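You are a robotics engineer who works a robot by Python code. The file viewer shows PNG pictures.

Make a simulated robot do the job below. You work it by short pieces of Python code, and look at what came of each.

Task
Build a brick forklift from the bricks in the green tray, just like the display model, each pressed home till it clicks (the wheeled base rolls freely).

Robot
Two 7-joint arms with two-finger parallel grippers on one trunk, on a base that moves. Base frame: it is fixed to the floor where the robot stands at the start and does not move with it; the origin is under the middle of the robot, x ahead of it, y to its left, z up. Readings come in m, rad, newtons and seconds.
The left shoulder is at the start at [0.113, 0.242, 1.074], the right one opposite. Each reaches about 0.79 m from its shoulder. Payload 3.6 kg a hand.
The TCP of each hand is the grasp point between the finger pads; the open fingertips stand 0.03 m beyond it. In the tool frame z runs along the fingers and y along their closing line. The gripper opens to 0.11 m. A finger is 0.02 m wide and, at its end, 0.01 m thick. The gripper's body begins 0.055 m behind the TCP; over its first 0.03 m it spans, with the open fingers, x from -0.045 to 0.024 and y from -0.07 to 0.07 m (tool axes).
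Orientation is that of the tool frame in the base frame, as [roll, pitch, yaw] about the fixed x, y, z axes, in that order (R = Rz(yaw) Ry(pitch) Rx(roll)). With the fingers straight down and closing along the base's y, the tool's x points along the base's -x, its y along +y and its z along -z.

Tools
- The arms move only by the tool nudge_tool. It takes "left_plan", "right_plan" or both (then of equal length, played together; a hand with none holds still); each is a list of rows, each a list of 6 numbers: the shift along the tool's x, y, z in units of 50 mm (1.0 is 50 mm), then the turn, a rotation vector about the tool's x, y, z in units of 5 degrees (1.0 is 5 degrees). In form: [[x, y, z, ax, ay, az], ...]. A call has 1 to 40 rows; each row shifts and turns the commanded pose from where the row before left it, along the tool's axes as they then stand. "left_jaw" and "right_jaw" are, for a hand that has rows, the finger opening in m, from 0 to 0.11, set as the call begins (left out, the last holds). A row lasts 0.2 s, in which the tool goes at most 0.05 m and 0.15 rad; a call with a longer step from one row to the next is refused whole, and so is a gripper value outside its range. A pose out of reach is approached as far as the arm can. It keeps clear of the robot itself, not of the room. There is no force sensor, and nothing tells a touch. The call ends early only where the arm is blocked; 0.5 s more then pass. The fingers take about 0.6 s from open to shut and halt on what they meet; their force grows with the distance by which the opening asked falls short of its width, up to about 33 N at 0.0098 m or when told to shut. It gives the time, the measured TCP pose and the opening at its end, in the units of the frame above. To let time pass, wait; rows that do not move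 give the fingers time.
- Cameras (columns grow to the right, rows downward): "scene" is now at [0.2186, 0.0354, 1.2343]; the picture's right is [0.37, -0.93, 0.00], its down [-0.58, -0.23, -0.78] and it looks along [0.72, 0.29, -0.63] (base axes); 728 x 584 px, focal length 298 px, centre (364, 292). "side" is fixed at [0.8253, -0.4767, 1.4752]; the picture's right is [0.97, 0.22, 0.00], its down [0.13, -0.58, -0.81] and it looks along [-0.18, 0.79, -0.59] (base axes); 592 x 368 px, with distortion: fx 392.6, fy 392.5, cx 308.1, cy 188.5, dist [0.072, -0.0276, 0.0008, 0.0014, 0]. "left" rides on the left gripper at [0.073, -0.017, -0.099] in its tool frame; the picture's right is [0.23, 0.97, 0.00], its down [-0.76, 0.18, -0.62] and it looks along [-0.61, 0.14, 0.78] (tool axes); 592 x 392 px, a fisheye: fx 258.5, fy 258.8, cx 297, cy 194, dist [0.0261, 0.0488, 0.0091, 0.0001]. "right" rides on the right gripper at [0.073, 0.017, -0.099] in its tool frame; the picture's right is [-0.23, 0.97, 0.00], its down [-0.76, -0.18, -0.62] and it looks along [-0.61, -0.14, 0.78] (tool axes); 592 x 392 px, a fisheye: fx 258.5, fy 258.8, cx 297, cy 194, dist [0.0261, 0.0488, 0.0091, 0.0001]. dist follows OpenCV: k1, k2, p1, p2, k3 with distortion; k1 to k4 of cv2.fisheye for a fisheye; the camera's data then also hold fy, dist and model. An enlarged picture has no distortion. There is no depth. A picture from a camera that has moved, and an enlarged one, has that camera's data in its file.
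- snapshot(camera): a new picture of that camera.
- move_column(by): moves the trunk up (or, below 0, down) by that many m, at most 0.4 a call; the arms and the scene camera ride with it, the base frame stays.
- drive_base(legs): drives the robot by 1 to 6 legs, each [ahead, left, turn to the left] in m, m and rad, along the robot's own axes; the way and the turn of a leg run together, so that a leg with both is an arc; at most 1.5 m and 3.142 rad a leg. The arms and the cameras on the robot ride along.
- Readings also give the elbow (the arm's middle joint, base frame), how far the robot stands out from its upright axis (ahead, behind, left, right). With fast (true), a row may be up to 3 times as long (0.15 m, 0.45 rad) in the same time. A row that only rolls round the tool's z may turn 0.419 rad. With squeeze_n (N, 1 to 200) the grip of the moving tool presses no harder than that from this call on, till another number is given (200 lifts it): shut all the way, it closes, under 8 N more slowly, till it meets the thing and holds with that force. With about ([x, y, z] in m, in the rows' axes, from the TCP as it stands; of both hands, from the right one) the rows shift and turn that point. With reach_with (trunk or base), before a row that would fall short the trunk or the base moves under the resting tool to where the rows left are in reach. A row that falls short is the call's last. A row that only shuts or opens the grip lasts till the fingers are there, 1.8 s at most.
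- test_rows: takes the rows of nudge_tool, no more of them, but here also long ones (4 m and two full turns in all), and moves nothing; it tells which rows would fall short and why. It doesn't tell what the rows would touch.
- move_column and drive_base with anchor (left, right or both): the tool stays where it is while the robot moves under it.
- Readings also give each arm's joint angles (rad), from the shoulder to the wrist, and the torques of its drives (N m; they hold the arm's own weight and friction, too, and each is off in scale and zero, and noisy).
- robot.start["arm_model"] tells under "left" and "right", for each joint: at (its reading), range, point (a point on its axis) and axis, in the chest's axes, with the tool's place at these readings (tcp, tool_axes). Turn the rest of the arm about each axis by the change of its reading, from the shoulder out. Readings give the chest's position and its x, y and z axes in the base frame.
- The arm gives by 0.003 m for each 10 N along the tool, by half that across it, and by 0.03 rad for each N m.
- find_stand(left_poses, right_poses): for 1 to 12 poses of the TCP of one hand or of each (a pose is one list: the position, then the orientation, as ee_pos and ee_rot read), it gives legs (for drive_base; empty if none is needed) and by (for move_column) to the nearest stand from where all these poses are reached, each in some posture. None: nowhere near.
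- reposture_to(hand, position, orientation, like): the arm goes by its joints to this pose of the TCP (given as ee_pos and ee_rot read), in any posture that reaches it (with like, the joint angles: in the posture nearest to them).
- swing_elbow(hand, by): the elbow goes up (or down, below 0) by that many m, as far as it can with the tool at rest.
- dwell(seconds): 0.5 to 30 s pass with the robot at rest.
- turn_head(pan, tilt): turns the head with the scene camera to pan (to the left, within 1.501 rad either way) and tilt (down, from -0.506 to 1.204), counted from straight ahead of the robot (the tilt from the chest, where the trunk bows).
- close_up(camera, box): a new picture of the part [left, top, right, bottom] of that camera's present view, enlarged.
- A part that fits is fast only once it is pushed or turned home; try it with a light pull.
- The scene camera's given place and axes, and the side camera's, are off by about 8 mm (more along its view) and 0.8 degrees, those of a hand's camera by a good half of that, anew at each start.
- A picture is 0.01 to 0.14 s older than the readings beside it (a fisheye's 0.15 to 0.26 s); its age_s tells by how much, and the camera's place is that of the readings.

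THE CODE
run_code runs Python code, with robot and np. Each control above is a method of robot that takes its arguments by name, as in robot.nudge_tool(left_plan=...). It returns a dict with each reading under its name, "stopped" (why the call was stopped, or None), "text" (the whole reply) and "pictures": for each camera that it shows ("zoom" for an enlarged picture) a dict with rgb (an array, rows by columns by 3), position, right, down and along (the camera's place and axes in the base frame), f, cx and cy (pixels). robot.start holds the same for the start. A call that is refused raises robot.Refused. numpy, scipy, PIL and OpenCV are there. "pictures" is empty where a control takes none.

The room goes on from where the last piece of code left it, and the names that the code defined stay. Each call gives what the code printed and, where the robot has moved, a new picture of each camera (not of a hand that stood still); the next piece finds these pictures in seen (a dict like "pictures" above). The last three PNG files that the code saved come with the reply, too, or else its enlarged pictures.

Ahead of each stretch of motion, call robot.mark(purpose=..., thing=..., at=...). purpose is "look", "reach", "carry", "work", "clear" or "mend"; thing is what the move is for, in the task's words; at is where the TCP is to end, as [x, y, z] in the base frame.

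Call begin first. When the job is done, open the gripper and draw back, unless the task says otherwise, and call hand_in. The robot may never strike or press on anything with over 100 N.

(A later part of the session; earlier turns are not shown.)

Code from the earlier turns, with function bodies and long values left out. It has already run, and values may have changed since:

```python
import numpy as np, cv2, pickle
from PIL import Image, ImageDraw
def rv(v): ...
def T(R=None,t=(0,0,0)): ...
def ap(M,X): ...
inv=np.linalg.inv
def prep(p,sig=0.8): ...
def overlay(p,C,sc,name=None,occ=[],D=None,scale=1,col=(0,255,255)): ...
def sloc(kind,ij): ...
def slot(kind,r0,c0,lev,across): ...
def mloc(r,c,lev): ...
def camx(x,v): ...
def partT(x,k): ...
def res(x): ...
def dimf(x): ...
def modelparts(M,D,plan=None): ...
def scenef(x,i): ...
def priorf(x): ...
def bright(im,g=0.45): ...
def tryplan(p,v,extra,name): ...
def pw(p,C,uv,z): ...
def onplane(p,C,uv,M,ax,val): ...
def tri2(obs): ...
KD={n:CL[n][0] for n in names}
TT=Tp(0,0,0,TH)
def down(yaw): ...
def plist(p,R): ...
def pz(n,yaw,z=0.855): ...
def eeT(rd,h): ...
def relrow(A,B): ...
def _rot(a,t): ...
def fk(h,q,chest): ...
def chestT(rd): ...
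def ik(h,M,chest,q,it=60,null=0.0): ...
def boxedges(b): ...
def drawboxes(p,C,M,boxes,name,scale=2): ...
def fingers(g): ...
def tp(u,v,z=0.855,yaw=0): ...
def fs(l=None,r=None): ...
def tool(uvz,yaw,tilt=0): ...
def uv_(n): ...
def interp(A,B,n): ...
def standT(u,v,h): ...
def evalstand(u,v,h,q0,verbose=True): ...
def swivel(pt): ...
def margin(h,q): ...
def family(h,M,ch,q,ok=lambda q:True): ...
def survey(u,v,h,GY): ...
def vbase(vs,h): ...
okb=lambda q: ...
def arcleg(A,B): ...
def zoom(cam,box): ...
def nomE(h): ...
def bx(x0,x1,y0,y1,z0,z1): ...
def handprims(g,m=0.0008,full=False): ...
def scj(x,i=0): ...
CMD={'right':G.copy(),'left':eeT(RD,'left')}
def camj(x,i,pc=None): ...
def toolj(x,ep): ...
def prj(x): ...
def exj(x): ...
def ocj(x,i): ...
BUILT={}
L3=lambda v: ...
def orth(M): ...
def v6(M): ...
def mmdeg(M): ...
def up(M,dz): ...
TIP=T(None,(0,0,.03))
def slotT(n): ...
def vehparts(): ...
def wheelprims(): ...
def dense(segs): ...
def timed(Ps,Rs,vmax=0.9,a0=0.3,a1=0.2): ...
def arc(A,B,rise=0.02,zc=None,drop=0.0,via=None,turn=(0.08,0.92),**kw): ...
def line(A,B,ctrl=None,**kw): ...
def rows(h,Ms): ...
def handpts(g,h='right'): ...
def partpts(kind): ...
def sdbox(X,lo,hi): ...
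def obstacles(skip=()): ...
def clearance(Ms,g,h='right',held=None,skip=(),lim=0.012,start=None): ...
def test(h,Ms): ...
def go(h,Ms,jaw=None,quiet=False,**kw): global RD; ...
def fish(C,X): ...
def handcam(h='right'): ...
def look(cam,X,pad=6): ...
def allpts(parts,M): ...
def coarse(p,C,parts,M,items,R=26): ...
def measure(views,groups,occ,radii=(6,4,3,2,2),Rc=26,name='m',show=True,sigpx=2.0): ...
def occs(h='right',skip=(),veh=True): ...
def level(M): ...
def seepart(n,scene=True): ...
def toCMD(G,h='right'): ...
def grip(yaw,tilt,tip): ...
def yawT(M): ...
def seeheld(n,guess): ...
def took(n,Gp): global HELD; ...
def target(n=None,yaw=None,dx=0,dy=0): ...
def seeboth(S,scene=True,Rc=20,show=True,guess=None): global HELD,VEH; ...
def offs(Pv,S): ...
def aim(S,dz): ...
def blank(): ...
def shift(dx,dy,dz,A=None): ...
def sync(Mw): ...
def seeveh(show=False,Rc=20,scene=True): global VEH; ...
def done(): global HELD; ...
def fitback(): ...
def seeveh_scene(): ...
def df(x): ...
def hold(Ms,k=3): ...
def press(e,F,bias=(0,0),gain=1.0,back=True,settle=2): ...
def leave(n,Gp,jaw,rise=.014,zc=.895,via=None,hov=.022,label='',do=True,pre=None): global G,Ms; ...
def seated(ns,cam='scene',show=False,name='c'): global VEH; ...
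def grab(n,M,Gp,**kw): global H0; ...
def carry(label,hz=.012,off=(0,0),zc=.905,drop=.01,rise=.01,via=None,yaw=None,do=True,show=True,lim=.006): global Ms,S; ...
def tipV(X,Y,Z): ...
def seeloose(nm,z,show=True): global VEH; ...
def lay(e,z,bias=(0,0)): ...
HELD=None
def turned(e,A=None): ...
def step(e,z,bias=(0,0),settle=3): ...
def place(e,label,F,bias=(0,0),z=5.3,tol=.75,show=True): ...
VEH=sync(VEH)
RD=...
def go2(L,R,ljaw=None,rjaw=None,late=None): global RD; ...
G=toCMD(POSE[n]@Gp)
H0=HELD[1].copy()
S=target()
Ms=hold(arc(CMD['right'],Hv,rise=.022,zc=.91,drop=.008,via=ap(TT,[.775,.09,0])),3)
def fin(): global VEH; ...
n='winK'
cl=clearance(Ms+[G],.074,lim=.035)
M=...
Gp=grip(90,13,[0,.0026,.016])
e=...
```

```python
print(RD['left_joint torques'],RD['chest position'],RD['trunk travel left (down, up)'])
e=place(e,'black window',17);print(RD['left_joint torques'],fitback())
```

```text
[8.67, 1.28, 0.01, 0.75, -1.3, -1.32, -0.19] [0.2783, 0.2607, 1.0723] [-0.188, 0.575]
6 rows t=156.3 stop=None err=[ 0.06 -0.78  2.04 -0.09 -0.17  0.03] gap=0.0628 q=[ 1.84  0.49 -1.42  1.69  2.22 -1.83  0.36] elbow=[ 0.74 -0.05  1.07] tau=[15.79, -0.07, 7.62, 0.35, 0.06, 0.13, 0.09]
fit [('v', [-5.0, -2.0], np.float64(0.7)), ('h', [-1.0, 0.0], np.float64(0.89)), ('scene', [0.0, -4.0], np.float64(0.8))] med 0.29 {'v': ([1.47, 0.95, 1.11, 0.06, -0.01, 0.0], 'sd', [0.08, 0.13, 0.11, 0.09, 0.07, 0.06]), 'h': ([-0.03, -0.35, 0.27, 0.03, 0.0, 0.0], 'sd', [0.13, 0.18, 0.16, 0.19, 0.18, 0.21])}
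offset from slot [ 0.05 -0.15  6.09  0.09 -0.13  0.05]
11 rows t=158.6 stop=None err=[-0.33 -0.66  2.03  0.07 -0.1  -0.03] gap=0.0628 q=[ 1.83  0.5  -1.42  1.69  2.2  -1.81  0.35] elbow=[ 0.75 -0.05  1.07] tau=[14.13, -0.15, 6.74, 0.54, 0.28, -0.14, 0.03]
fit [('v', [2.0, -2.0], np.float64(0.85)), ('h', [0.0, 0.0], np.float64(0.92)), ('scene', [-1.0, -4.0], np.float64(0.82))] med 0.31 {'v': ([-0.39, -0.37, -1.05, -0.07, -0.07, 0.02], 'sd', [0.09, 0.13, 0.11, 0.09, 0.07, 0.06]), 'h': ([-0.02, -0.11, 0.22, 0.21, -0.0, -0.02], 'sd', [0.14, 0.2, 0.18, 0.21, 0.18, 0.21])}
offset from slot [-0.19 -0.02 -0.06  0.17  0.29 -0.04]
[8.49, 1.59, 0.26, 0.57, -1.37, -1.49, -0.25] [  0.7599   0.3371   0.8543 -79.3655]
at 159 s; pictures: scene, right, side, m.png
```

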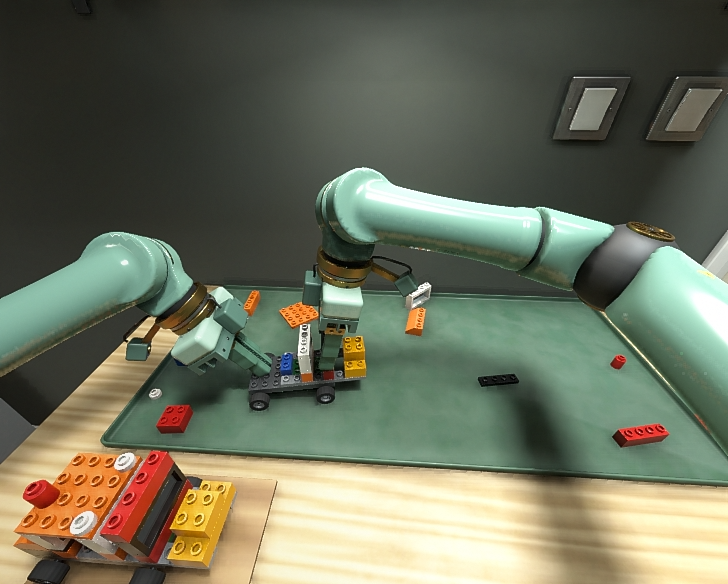

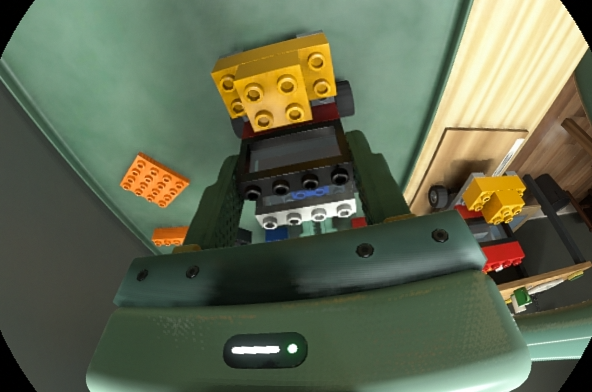

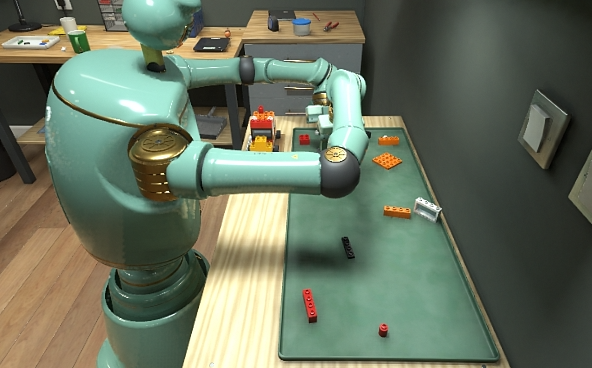

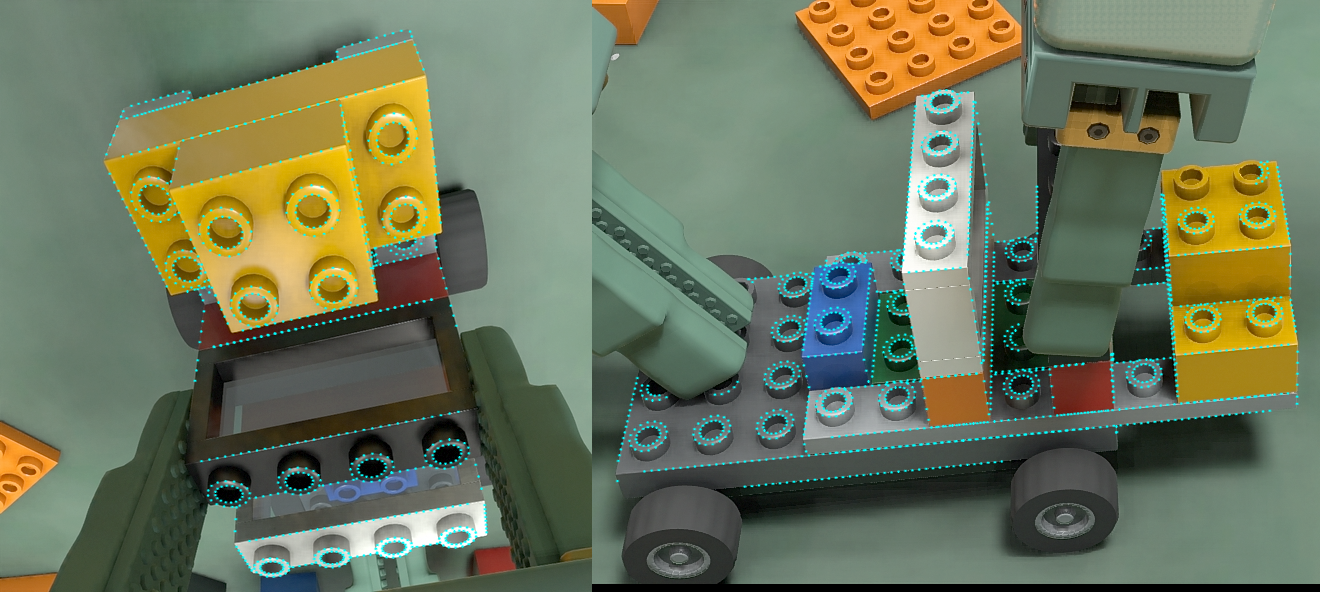

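```python
fin()
n='redB';Gp=grip(90,0,[0,0,.005])
M=leave(n,Gp,.076,rise=.032,zc=.945,hov=.028,via=ap(TT,[.79,.06,0]),label='red 1x4 brick')
e=None
if M is not None:
    grab(n,M,Gp)
    if .060<RD['right_finger_gap']<.065: e=carry('red 1x4 brick',hz=.010,zc=.955,drop=.006,rise=.02,via=ap(TT,[.78,.06,0]),lim=.01)
```

```text
yaw 11.7 21 {'v_winK': (np.float64(6.1), 0)} {'redB': (np.float64(6.2), 1), 'floor': (np.float64(5.0), 1)} every row is in reach
21 rows t=163.6 stop=None err=[ 1.25  0.99  2.38  0.23 -0.15  0.25] gap=0.0757 q=[ 2.17  1.88 -1.79  2.3   2.28 -2.11  1.28] elbow=[ 0.47 -0.34  1.04] tau=[2.27, -4.44, 6.24, 0.07, 0.02, -0.01, 0.09]
fit [('p', [18.0, -3.0], np.float64(0.92))] med 0.23 {'p': ([-2.48, 0.58, -0.81, 0.0, 0.0, 0.01], 'sd', [0.08, 0.13, 0.25, 0.15, 0.16, 0.14])}
moved by [-1.94 -1.23 -3.18  0.    0.   -0.24]
2 rows t=165.8 stop=None err=[ 1.18 -0.3   2.06  0.05 -0.1   0.08] gap=0.0631 q=[ 2.23  1.89 -1.96  2.3   2.14 -2.02  1.24] elbow=[ 0.47 -0.34  1.03] tau=[2.61, -4.25, 6.3, 0.68, -0.06, -0.07, 0.03]
fit [('h', [-1.0, 0.0], np.float64(0.78))] med 0.33 {'h': ([0.08, -0.19, 0.11, 0.19, 0.0, 0.14], 'sd', [0.19, 0.18, 0.27, 0.25, 0.45, 0.3])}
in hand off [ 0.08 -0.19  0.11  0.19  0.    0.14]
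yaw 100.5 22 {'v_winK': (np.float64(10.0), 18), 'v_winK.s': (np.float64(6.5), 18)} every row is in reach
22 rows t=170.3 stop=None err=[ 0.68 -0.63  1.89  0.15 -0.16  0.05] gap=0.0631 q=[ 1.9   0.34 -1.39  1.54  2.41 -2.22  0.6 ] elbow=[0.74 0.   1.1 ] tau=[16.31, 0.38, 7.32, -0.1, 0.05, -0.11, 0.09]
fit [('v', [2.0, -6.0], np.float64(0.58)), ('h', [0.0, 0.0], np.float64(0.91)), ('scene', [-3.0, -4.0], np.float64(0.73))] med 0.3 {'v': ([1.48, -0.43, 1.29, 0.05, -0.03, -0.26], 'sd', [0.06, 0.07, 0.11, 0.07, 0.05, 0.04]), 'h': ([-0.04, -0.23, 0.21, 0.0, 0.01, -0.01], 'sd', [0.12, 0.18, 0.28, 0.22, 0.24, 0.18])}
offset from slot [-0.41  1.2  10.78  0.14  0.11  0.3 ]
at 170 s; pictures: scene, right, side, m.png
```

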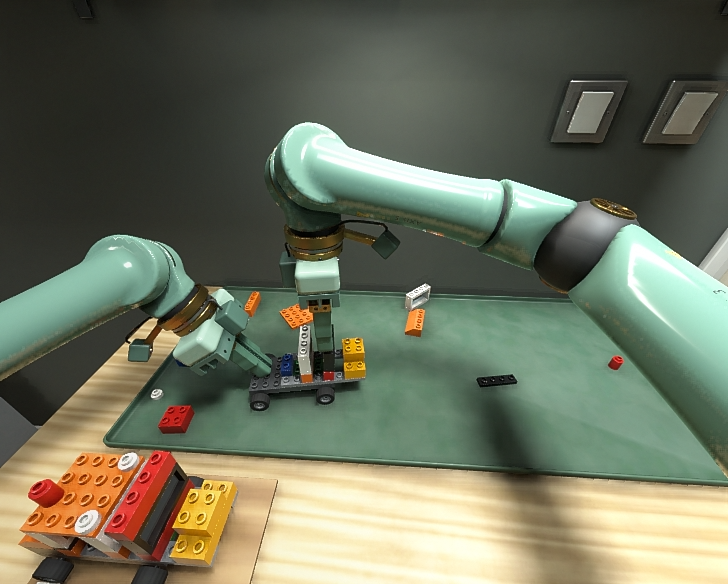

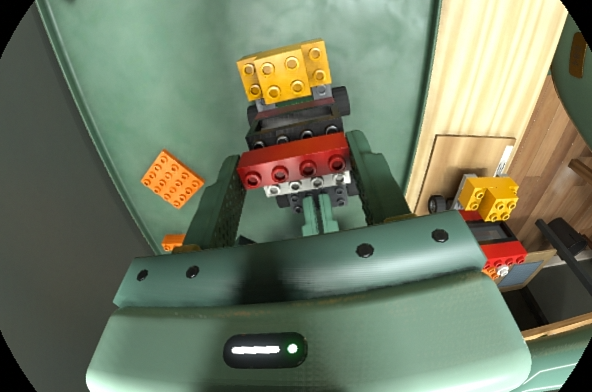

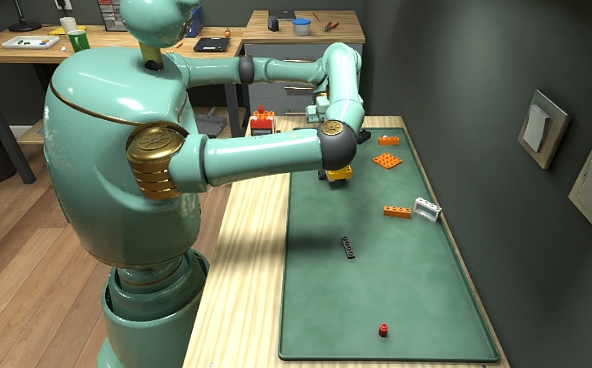

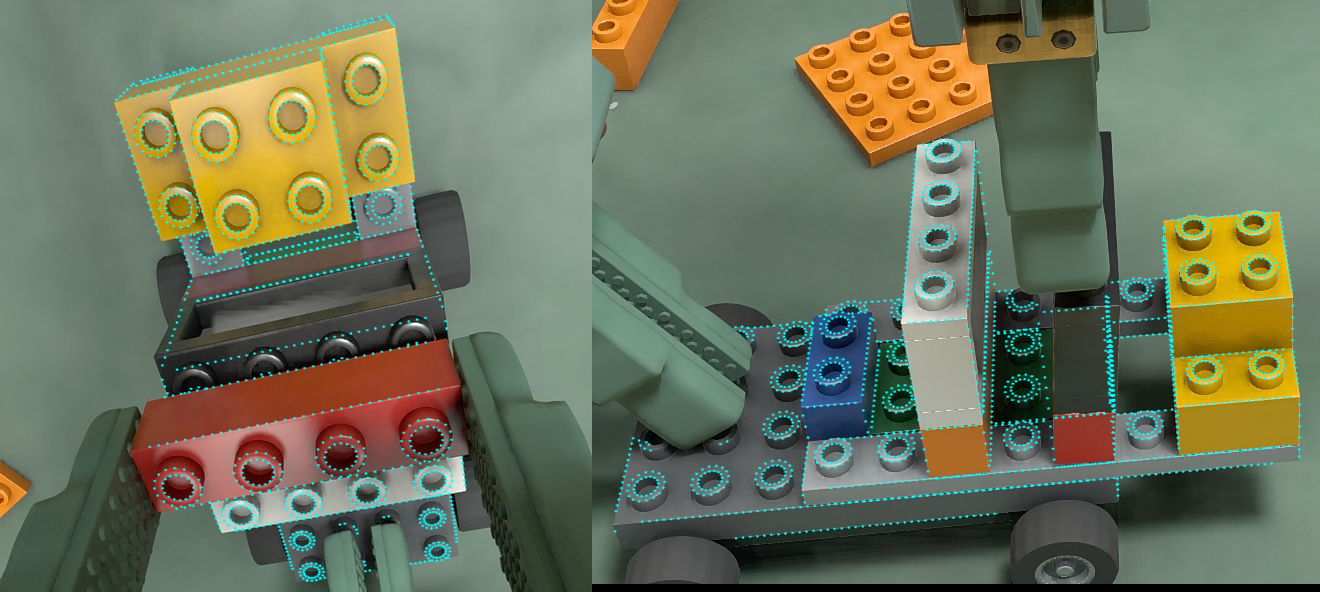

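```python
e=place(e,'red 1x4 brick',17);print(RD['left_joint torques'],fitback())
```

```text
6 rows t=171.6 stop=None err=[-0.09  0.22  1.27  0.15 -0.16  0.35] gap=0.0631 q=[ 1.89  0.34 -1.39  1.56  2.4  -2.21  0.6 ] elbow=[0.74 0.   1.09] tau=[16.06, 0.0, 7.08, -0.14, 0.06, -0.09, 0.05]
fit [('v', [2.0, 4.0], np.float64(0.69)), ('h', [0.0, 0.0], np.float64(0.89)), ('scene', [3.0, 0.0], np.float64(0.76))] med 0.3 {'v': ([-1.47, -0.26, -0.68, -0.06, 0.05, 0.01], 'sd', [0.06, 0.07, 0.11, 0.07, 0.05, 0.04]), 'h': ([-0.05, -0.19, 0.26, 0.05, 0.01, -0.02], 'sd', [0.12, 0.18, 0.28, 0.23, 0.24, 0.18])}
offset from slot [ 0.29 -0.2   5.46  0.2   0.11  0.28]
11 rows t=173.9 stop=None err=[ 0.36  0.24  5.63  0.45 -0.28 -0.11] gap=0.063 q=[ 1.88  0.34 -1.39  1.56  2.38 -2.2   0.6 ] elbow=[ 0.74 -0.    1.09] tau=[10.82, -0.09, 3.94, -0.12, 0.38, 0.18, 0.08]
fit [('v', [-1.0, -2.0], np.float64(0.73)), ('h', [0.0, 3.0], np.float64(0.9)), ('scene', [1.0, -2.0], np.float64(0.76))] med 0.3 {'v': ([0.45, 0.3, -0.16, -0.0, 0.14, -0.2], 'sd', [0.06, 0.07, 0.11, 0.07, 0.05, 0.04]), 'h': ([0.05, 0.42, 0.43, -0.15, 0.08, -0.1], 'sd', [0.13, 0.22, 0.3, 0.27, 0.24, 0.19])}
offset from slot [-1.16  0.5   3.83  0.36 -0.01 -0.07]
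[8.15, 0.81, 0.05, 1.24, -1.07, -1.35, -0.21] [  0.7599   0.3371   0.8553 -79.7822]
at 174 s; pictures: scene, right, side, m.png
```

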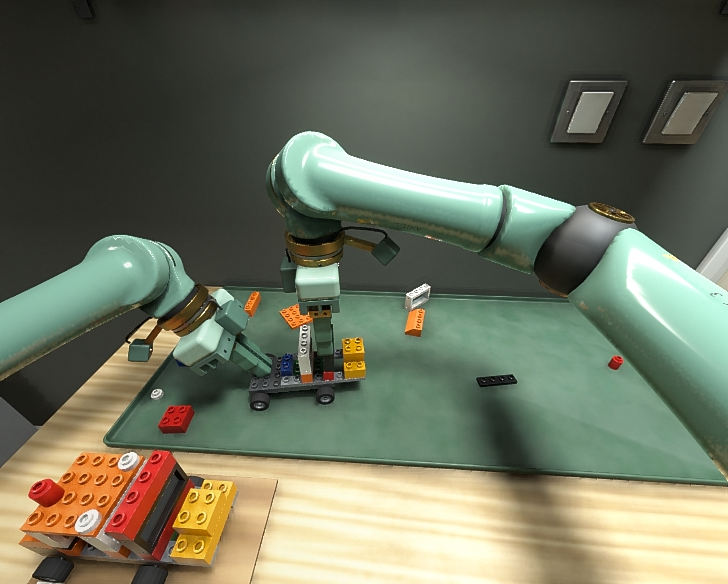

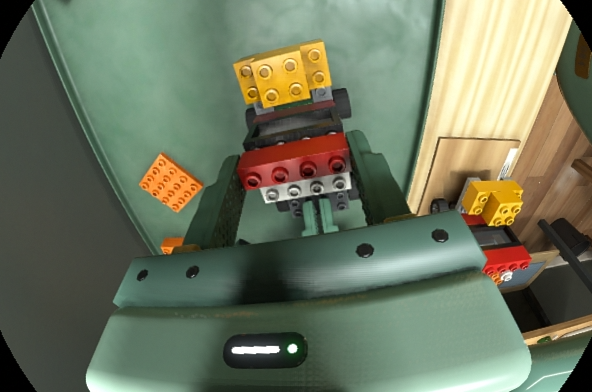

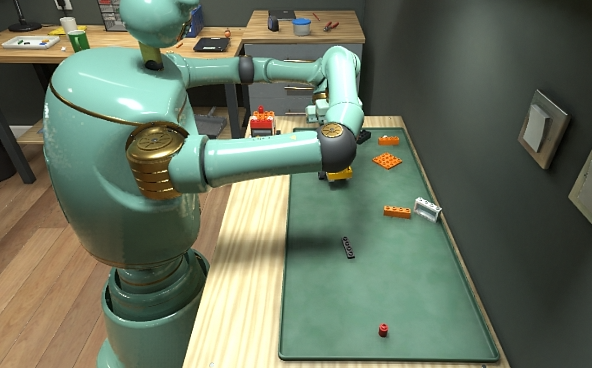

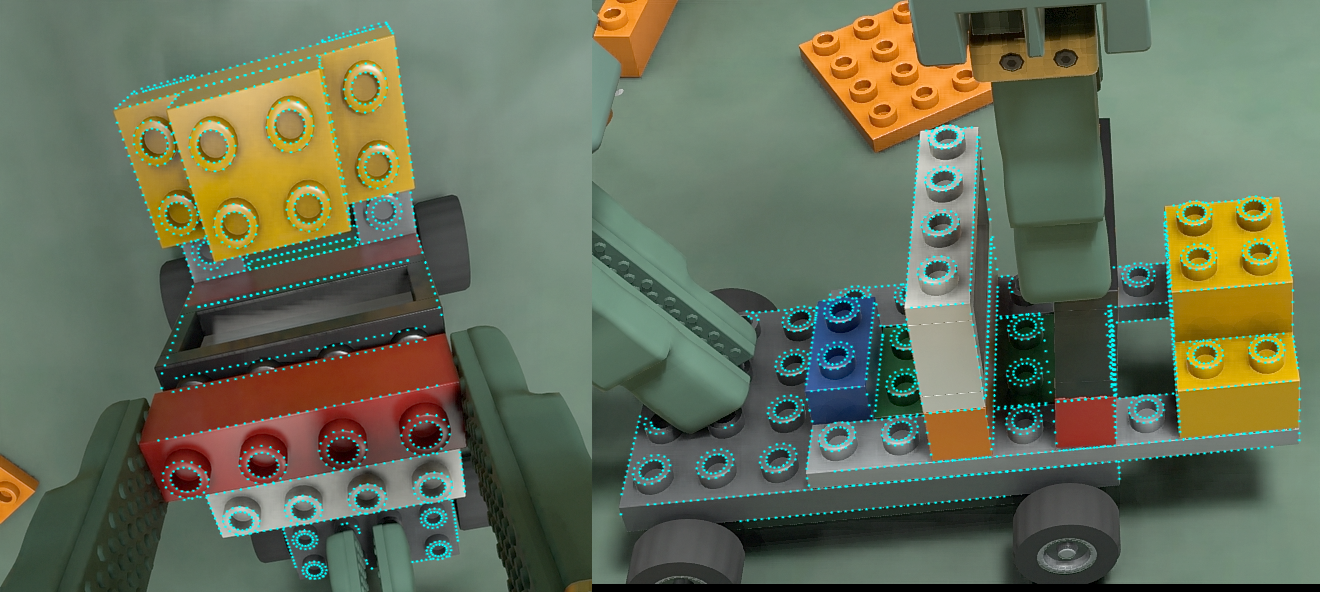

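```python
def seepiece(nm,guess=None,show=True,cams=('right','scene'),sig=(.002,.001,.002,.02,.05,.02)):
    vp=vehparts();rest={k:v for k,v in vp.items() if k!=nm};X=allpts(vp,VEH);oc=occs(veh=False)+([(KD[HELD[0]],eeT(RD,'right')@HELD[1])] if HELD else [])
    o=measure([look(c,X,4) for c in cams],{'v':(rest,VEH,[.002,.002,.0015,.006,.006,.01]),'p':({nm:(KD[nm],np.eye(4))},VEH@(BUILT[nm] if guess is None else guess),list(sig))},oc,Rc=0,radii=(10,8,6,4,3,2,2),show=show)
    Pv=inv(o['v'])@o['p'];offs(Pv,BUILT[nm]);return Pv
Pv=seepiece('winK',guess=T(None,(.056,0,.0256))@T(rv([0,.04,0]))@T(None,(-.056,0,-.0256))@BUILT['winK'])
p=look('scene',ap(VEH,[[.056,-.032,.02],[.056,-.032,.07]]),2);Image.fromarray(cv2.resize(bright(p['rgb'],.55)[130:470,220:520],None,fx=3,fy=3,interpolation=cv2.INTER_CUBIC)).save('a.png')
p=look('right',ap(VEH,[[.064,-.032,.02],[.064,.032,.02],[.064,.032,.066],[.064,-.032,.066]]),6);Image.fromarray(cv2.resize(bright(p['rgb'],.5),None,fx=1.6,fy=1.6,interpolation=cv2.INTER_CUBIC)).save('b.png')
```

```text
fit [] med 0.28 {'v': ([-0.01, 0.03, -0.01, 0.0, 0.01, -0.0], 'sd', [0.06, 0.07, 0.1, 0.07, 0.05, 0.04]), 'p': ([0.26, -0.84, 0.49, 1.55, -0.6, -0.01], 'sd', [0.25, 0.13, 0.28, 0.2, 0.53, 0.2])}
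offset from slot [ 0.87  0.23  0.48  0.6   3.84 -0.02]
at 174 s; pictures: m.png, a.png, b.png
```

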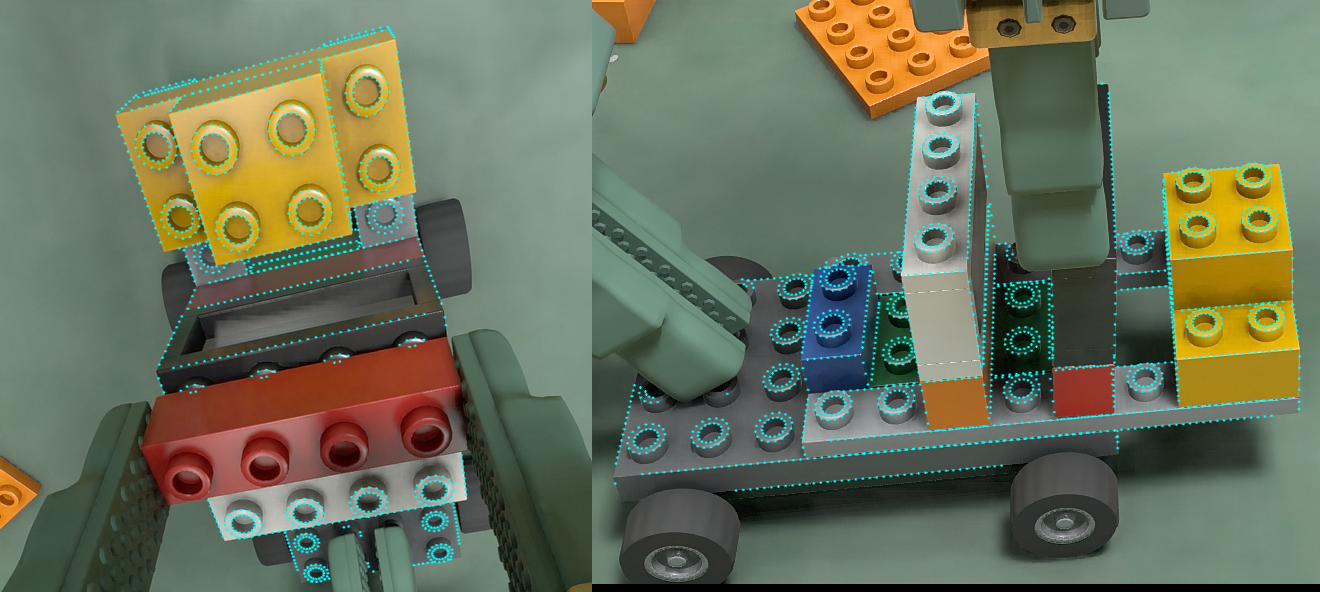

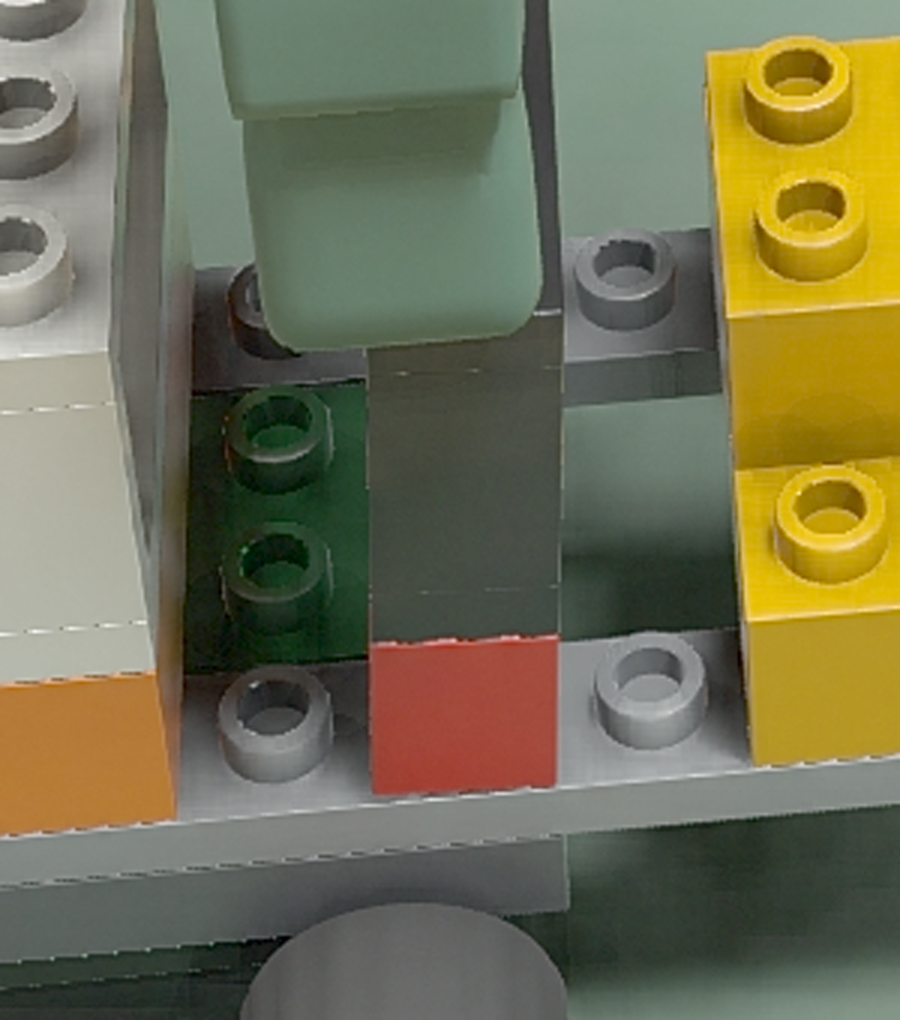

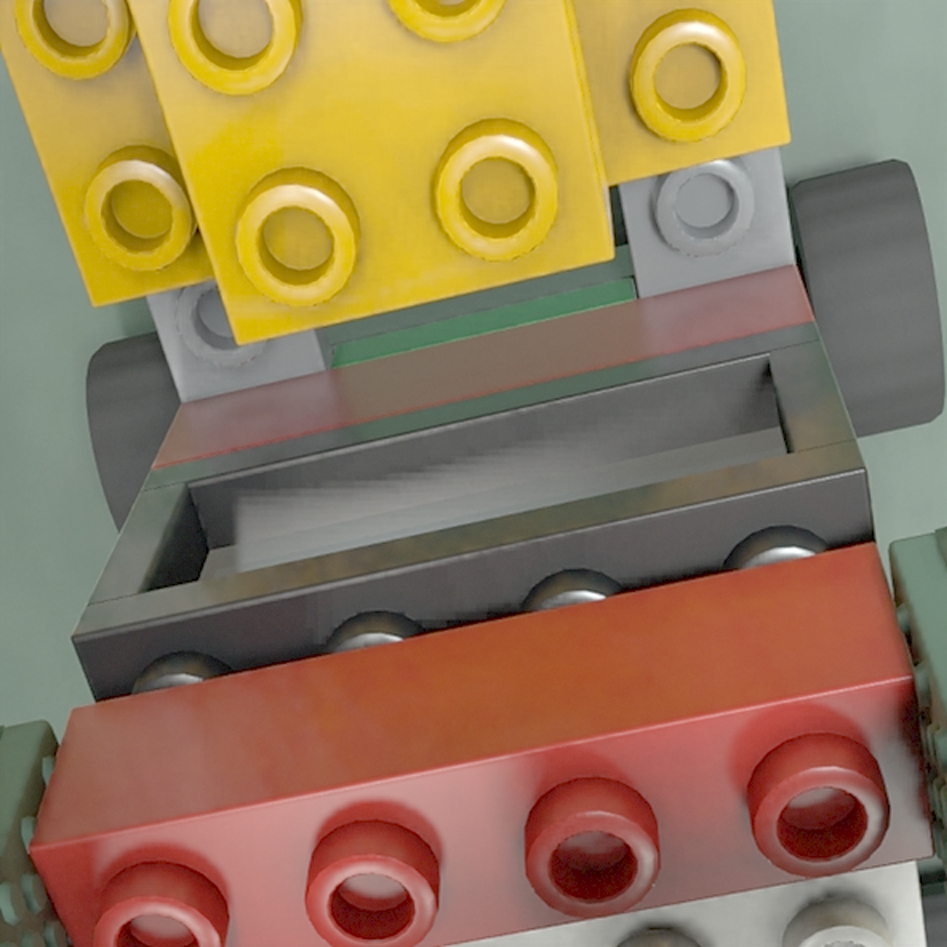

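```python
robot.mark(purpose='mend',thing='red 1x4 brick',at=L3((VEH@S@inv(HELD[1]))[:3,3]))
go('right',hold([shift(0,0,2.5),shift(0,0,6),shift(0,0,8.5)],3))
e=seeboth(S,show=False)
Pv=seepiece('winK',guess=T(None,(.056,0,.0256))@T(rv([0,.02,0]))@T(None,(-.056,0,-.0256))@BUILT['winK'])
p=look('scene',ap(VEH,[[.056,-.032,.02],[.056,-.032,.07]]),2);Image.fromarray(cv2.resize(bright(p['rgb'],.55)[130:470,220:520],None,fx=3,fy=3,interpolation=cv2.INTER_CUBIC)).save('a.png')
```

```text
6 rows t=175.2 stop=None err=[ 1.46  0.54  2.43  0.16  0.11 -0.17] gap=0.063 q=[ 1.9   0.34 -1.4   1.55  2.4  -2.21  0.6 ] elbow=[0.74 0.   1.09] tau=[15.57, -0.68, 7.28, -0.07, -0.04, -0.02, 0.06]
fit [('v', [-1.0, 2.0], np.float64(0.73)), ('h', [0.0, 3.0], np.float64(0.89)), ('scene', [4.0, -1.0], np.float64(0.74))] med 0.31 {'v': ([-0.1, 0.29, 0.84, -0.02, -0.12, 0.18], 'sd', [0.06, 0.07, 0.11, 0.07, 0.05, 0.04]), 'h': ([0.05, 0.42, 0.45, -0.12, 0.08, -0.11], 'sd', [0.12, 0.22, 0.29, 0.27, 0.24, 0.19])}
offset from slot [-0.7   0.84  8.19 -0.09  0.03 -0.32]
fit [] med 0.3 {'v': ([-0.03, 0.01, -0.0, 0.01, 0.01, -0.0], 'sd', [0.06, 0.07, 0.11, 0.07, 0.05, 0.04]), 'p': ([-0.02, -0.79, 0.1, 0.33, 0.07, 0.57], 'sd', [0.26, 0.17, 0.36, 0.29, 0.51, 0.3])}
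offset from slot [ 0.82 -0.02  0.09 -0.07  1.47  0.58]
at 175 s; pictures: scene, right, side, m.png, a.png
```

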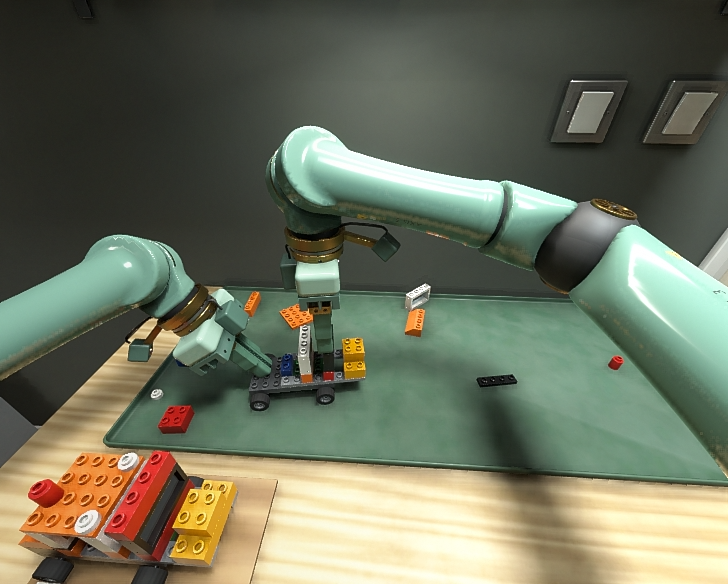

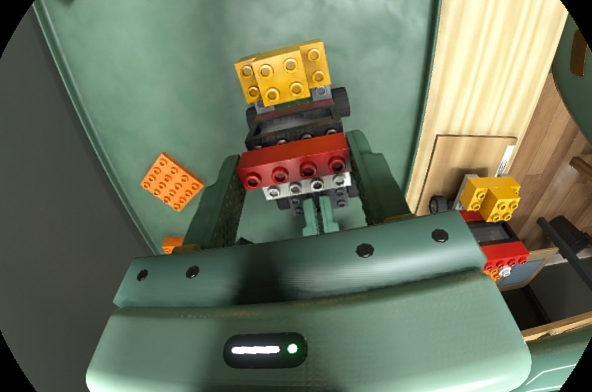

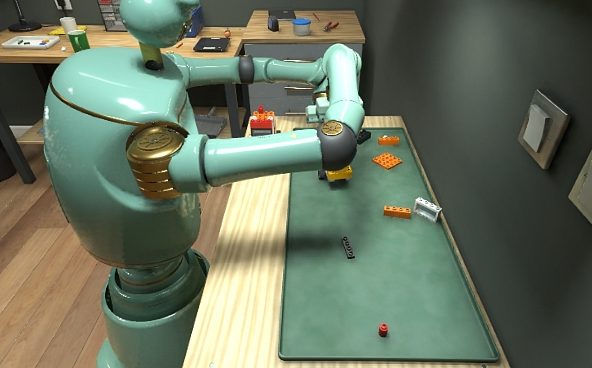

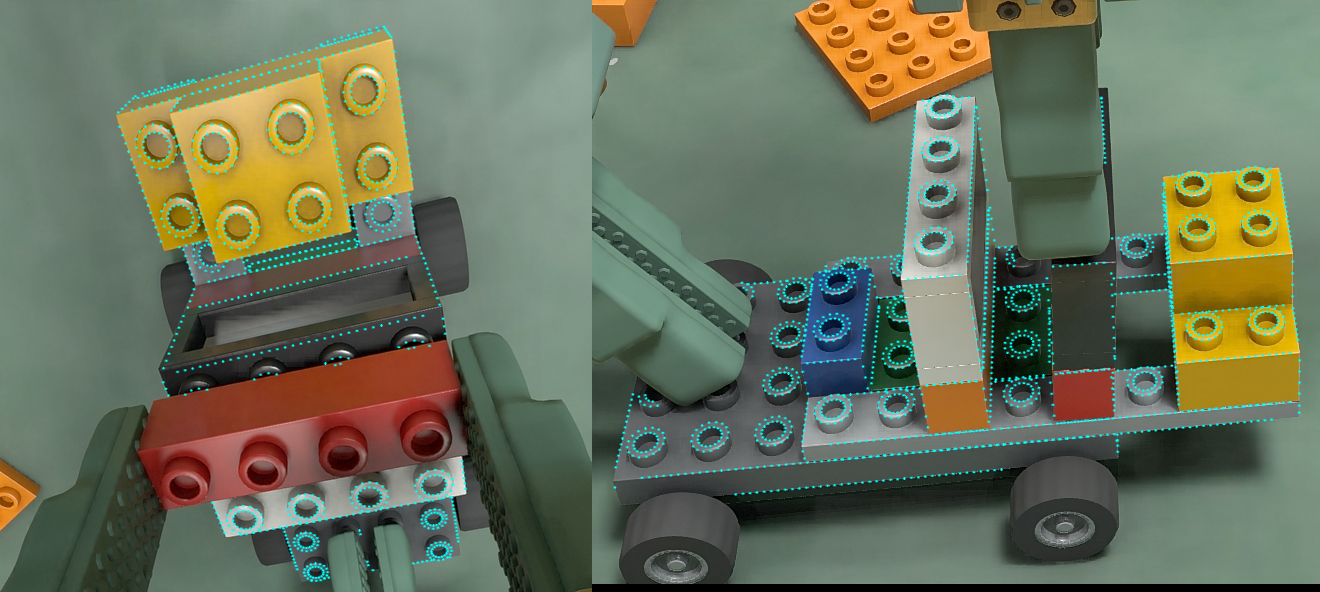

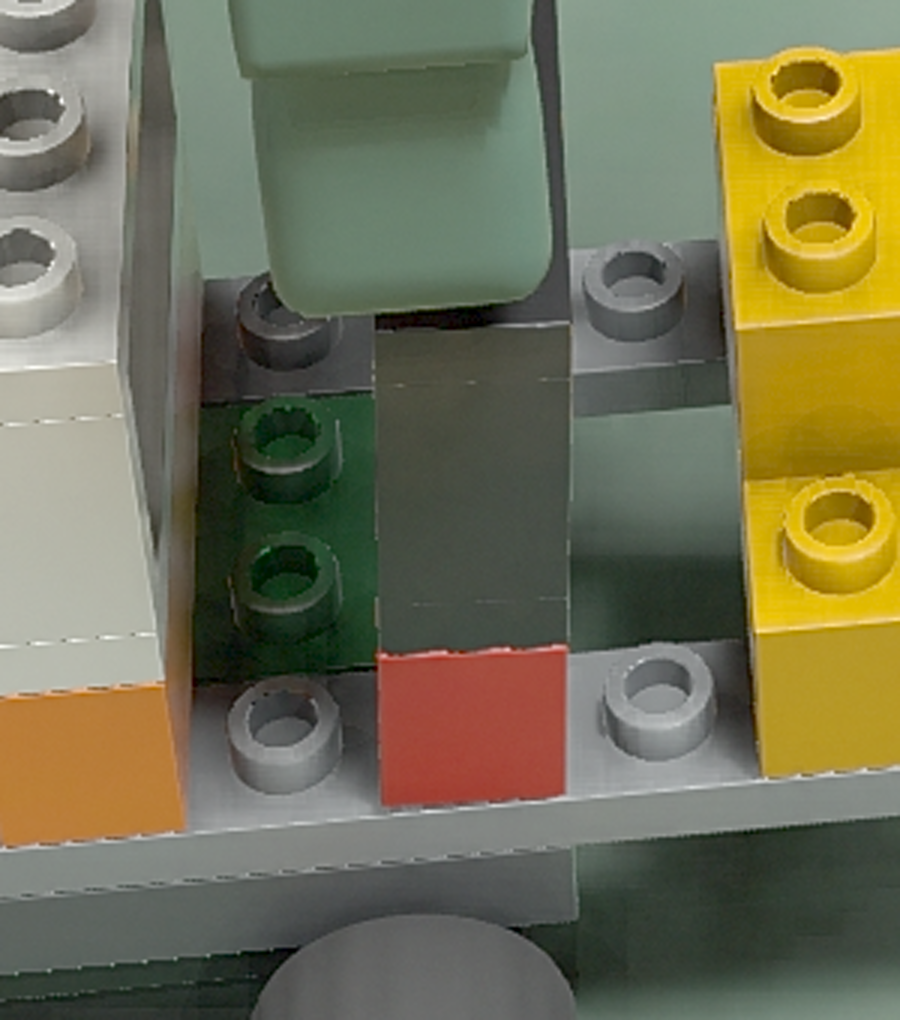

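```python
def seegroup(ns,guess,show=True,cams=('right','scene'),radii=(5,4,3,2,2),sig=(.001,.001,.001,.02,.05,.02),piv=(.056,0,.0064)):
    vp=vehparts();rest={k:v for k,v in vp.items() if k not in ns};X=allpts(vp,VEH);oc=occs(veh=False)+([(KD[HELD[0]],eeT(RD,'right')@HELD[1])] if HELD else [])
    Pi=T(None,piv);vs=[look(c,X,4) for c in cams]
    o=measure(vs,{'v':(rest,VEH,[.002,.002,.0015,.006,.006,.01]),'p':({k:(KD[k],inv(Pi)@BUILT[k]) for k in ns},VEH@Pi@guess,list(sig))},oc,Rc=0,radii=radii,show=show)
    D=inv(Pi)@inv(o['v'])@o['p'];print('group',ns,mmdeg(D));return Pi@D@inv(Pi)
DM=seegroup(['redA','winK'],T(rv([0,.05,0]),(0,0,.0003)))
pl=look('left',ap(VEH,[[.056,-.04,.0],[.056,.04,.07]]),6);Image.fromarray(bright(pl['rgb'],.6)).save('a.png')
ps=look('side',allpts(vehparts(),VEH),2);Image.fromarray(bright(ps['rgb'],.7)).save('b.png')
```

```text
fit [] med 0.29 {'v': ([-0.02, 0.01, -0.01, 0.01, -0.0, -0.0], 'sd', [0.06, 0.07, 0.11, 0.07, 0.05, 0.04]), 'p': ([-0.38, 0.18, 0.28, 0.27, 0.87, 0.06], 'sd', [0.12, 0.22, 0.23, 0.25, 0.13, 0.15])}
group ['redA', 'winK'] [-0.34  0.17  0.61  0.26  3.73  0.06]
at 175 s; pictures: m.png, a.png, b.png
```

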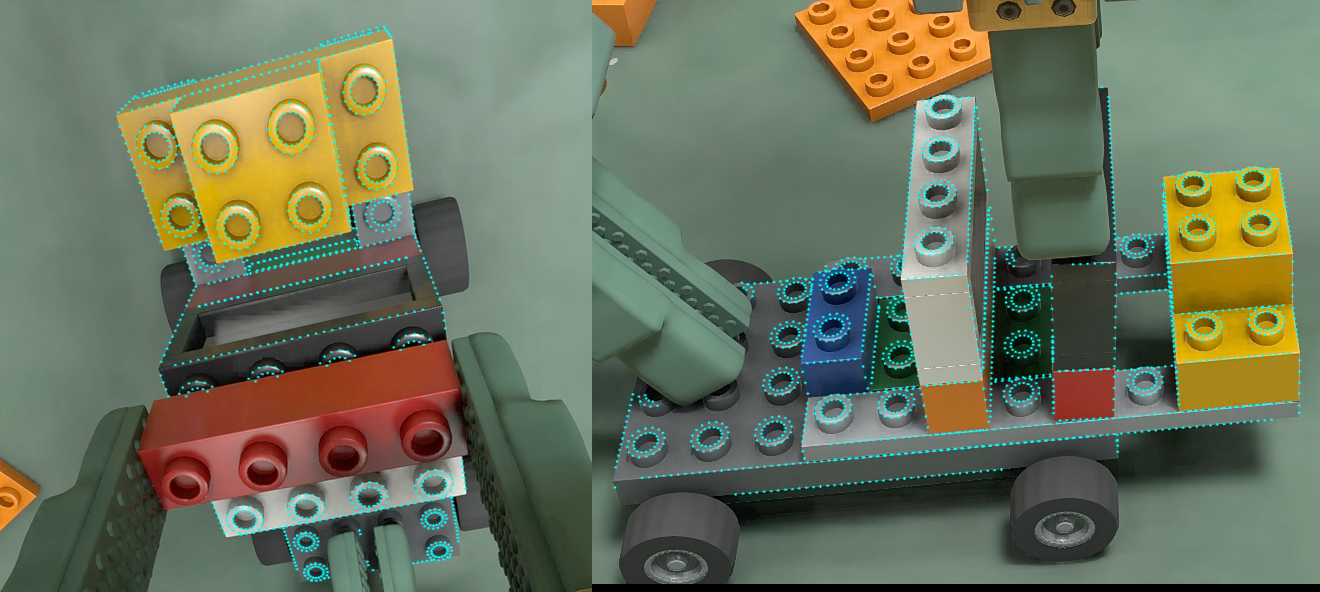

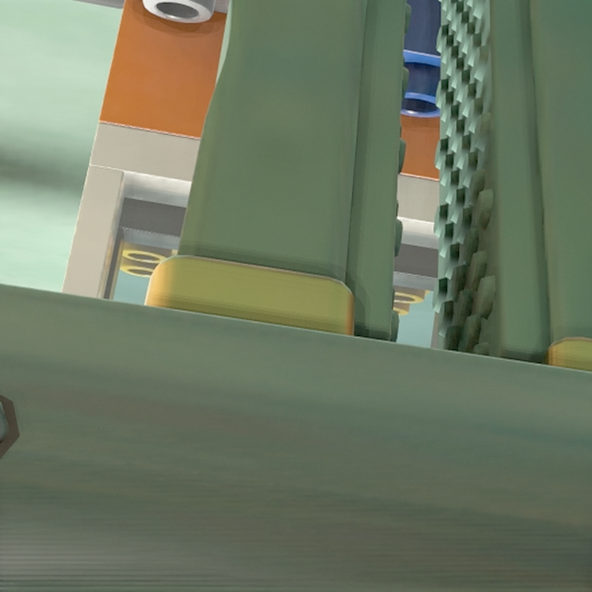

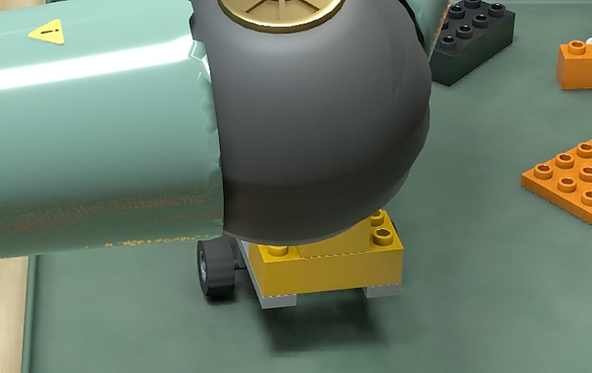

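```python
def see3(DM,ns=('redA','winK'),piv=(.056,0,.0064),show=True,radii=(6,4,3,2,2)):
    global VEH,HELD
    vp=vehparts();rest={k:v for k,v in vp.items() if k not in ns};n=HELD[0];hp={n:(KD[n],np.eye(4))};Tm=eeT(RD,'right');Pi=T(None,piv)
    X=np.vstack([allpts(vp,VEH),allpts(hp,Tm@H0)]);vs=[look(c,X,4) for c in('right','scene')];oc=occs(veh=False)
    o=measure(vs,{'v':(rest,VEH,[.003,.003,.0015,.006,.006,.01]),'h':(hp,Tm@H0,[.0006,.0006,.0005,.005,.005,.005])},oc+[(KD[k],VEH@DM@BUILT[k]) for k in ns],Rc=20,show=False)
    o=measure(vs,{'v':(rest,o['v'],[.001,.001,.001,.003,.003,.003]),'h':(hp,o['h'],[.0006,.0006,.0005,.005,.005,.005]),'p':({k:(KD[k],inv(Pi)@BUILT[k]) for k in ns},o['v']@DM@Pi,[.0004,.0004,.0006,.005,.05,.005])},oc,Rc=0,radii=radii,show=show)
    VEH=o['v'];HELD=(n,inv(Tm)@o['h']);D=inv(VEH)@o['p']@inv(Pi);print('mast',mmdeg(inv(Pi)@D@Pi))
    return D,offs(inv(VEH@D)@o['h'],S)
H0=HELD[1].copy()
A=toCMD(VEH@DM@up(S,.0056)@inv(HELD[1]))
go('right',hold(line(CMD['right'],A,ctrl=[(A@TIP)[:3,3]+[0,0,.003]]),3))
DM,e=see3(DM)
```

```text
6 rows t=176.5 stop=None err=[ 0.57 -0.35  1.51  0.02  0.22 -0.2 ] gap=0.063 q=[ 1.86  0.39 -1.35  1.61  2.36 -2.16  0.57] elbow=[ 0.74 -0.02  1.08] tau=[15.74, -0.25, 7.11, 0.12, 0.08, -0.04, 0.07]
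fit [('v', [0.0, -3.0], np.float64(0.77)), ('h', [-1.0, -1.0], np.float64(0.87)), ('scene', [-1.0, 1.0], np.float64(0.8))] med 0.29 {'v': ([0.53, -0.05, -0.99, -0.02, -0.03, -0.12], 'sd', [0.07, 0.08, 0.1, 0.07, 0.05, 0.04]), 'h': ([-0.03, -0.01, 0.13, 0.02, 0.04, -0.03], 'sd', [0.12, 0.22, 0.29, 0.27, 0.24, 0.19])}
fit [] med 0.28 {'v': ([-0.0, 0.0, -0.01, 0.0, -0.0, -0.0], 'sd', [0.06, 0.07, 0.1, 0.07, 0.05, 0.04]), 'h': ([-0.03, -0.03, 0.07, 0.03, 0.03, -0.0], 'sd', [0.12, 0.22, 0.29, 0.27, 0.24, 0.19]), 'p': ([0.1, 0.0, 0.15, -0.03, -0.44, 0.03], 'sd', [0.12, 0.16, 0.24, 0.22, 0.18, 0.16])}
mast [-0.23  0.17  0.76  0.23  3.29  0.1 ]
offset from slot [ 0.46 -1.19  5.71 -0.19  0.44  0.01]
at 177 s; pictures: scene, right, side, m.png
```

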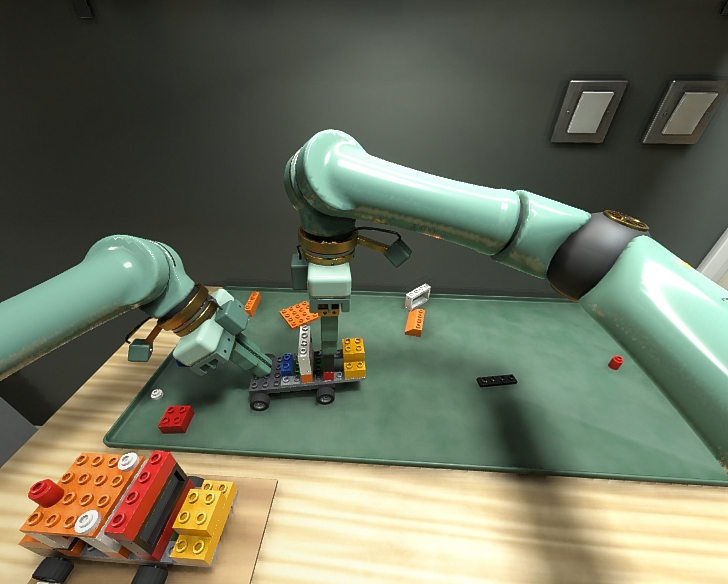

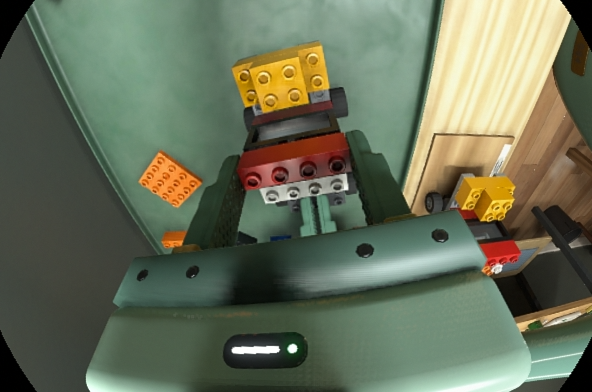

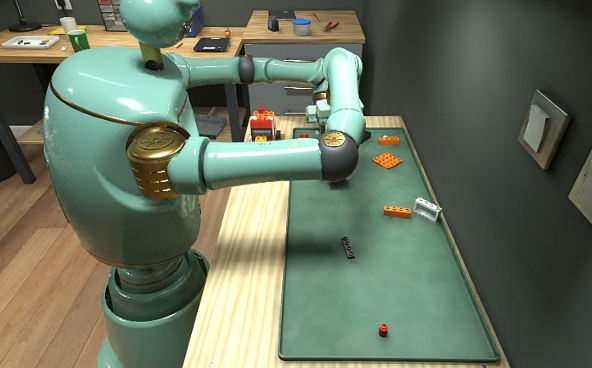

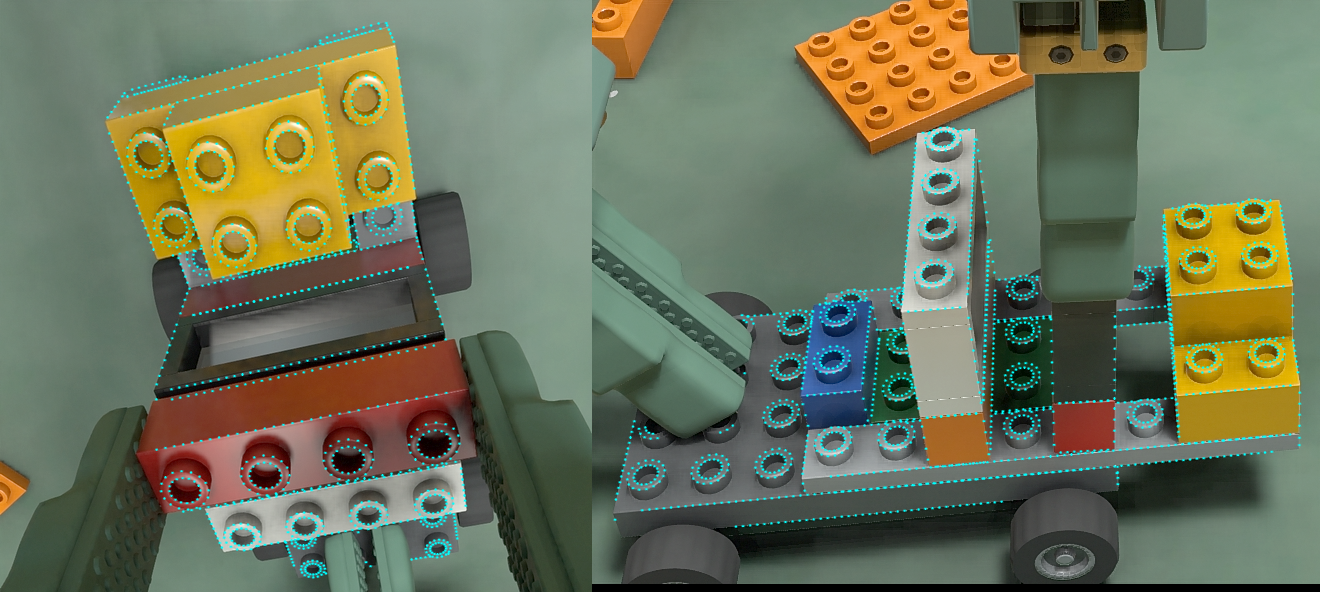

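```python
tx_=np.tan(np.radians(3.4));dx,dy=-.3,1.0
go('right',hold([shift(dx-z*tx_,dy,-z) for z in(.3,.8,2.2,3.8,5.2)],2))
DM,e=see3(DM)
```

```text
7 rows t=178.0 stop=None err=[-0.01  0.6   4.21  0.17  0.29 -0.2 ] gap=0.063 q=[ 1.85  0.39 -1.35  1.6   2.35 -2.15  0.56] elbow=[ 0.74 -0.02  1.08] tau=[13.98, 0.43, 5.17, -0.14, -0.18, -0.28, 0.04]
fit [('v', [3.0, 3.0], np.float64(0.79)), ('h', [-1.0, 0.0], np.float64(0.85)), ('scene', [5.0, -3.0], np.float64(0.81))] med 0.28 {'v': ([-0.91, -0.54, 0.6, 0.01, 0.08, 0.06], 'sd', [0.07, 0.08, 0.1, 0.08, 0.05, 0.04]), 'h': ([0.01, -0.03, 0.05, -0.08, 0.03, -0.01], 'sd', [0.13, 0.22, 0.29, 0.27, 0.24, 0.19])}
fit [] med 0.28 {'v': ([0.0, 0.0, 0.0, 0.0, -0.0, 0.0], 'sd', [0.06, 0.08, 0.1, 0.07, 0.05, 0.04]), 'h': ([-0.02, -0.06, 0.03, -0.09, 0.02, 0.0], 'sd', [0.12, 0.22, 0.29, 0.27, 0.24, 0.19]), 'p': ([0.04, -0.01, 0.12, -0.02, 0.18, 0.01], 'sd', [0.12, 0.16, 0.24, 0.22, 0.19, 0.16])}
mast [-0.18  0.15  0.88  0.2   3.47  0.11]
offset from slot [-0.55  0.17  2.39 -0.16  0.14 -0.04]
at 178 s; pictures: scene, side, m.png
```

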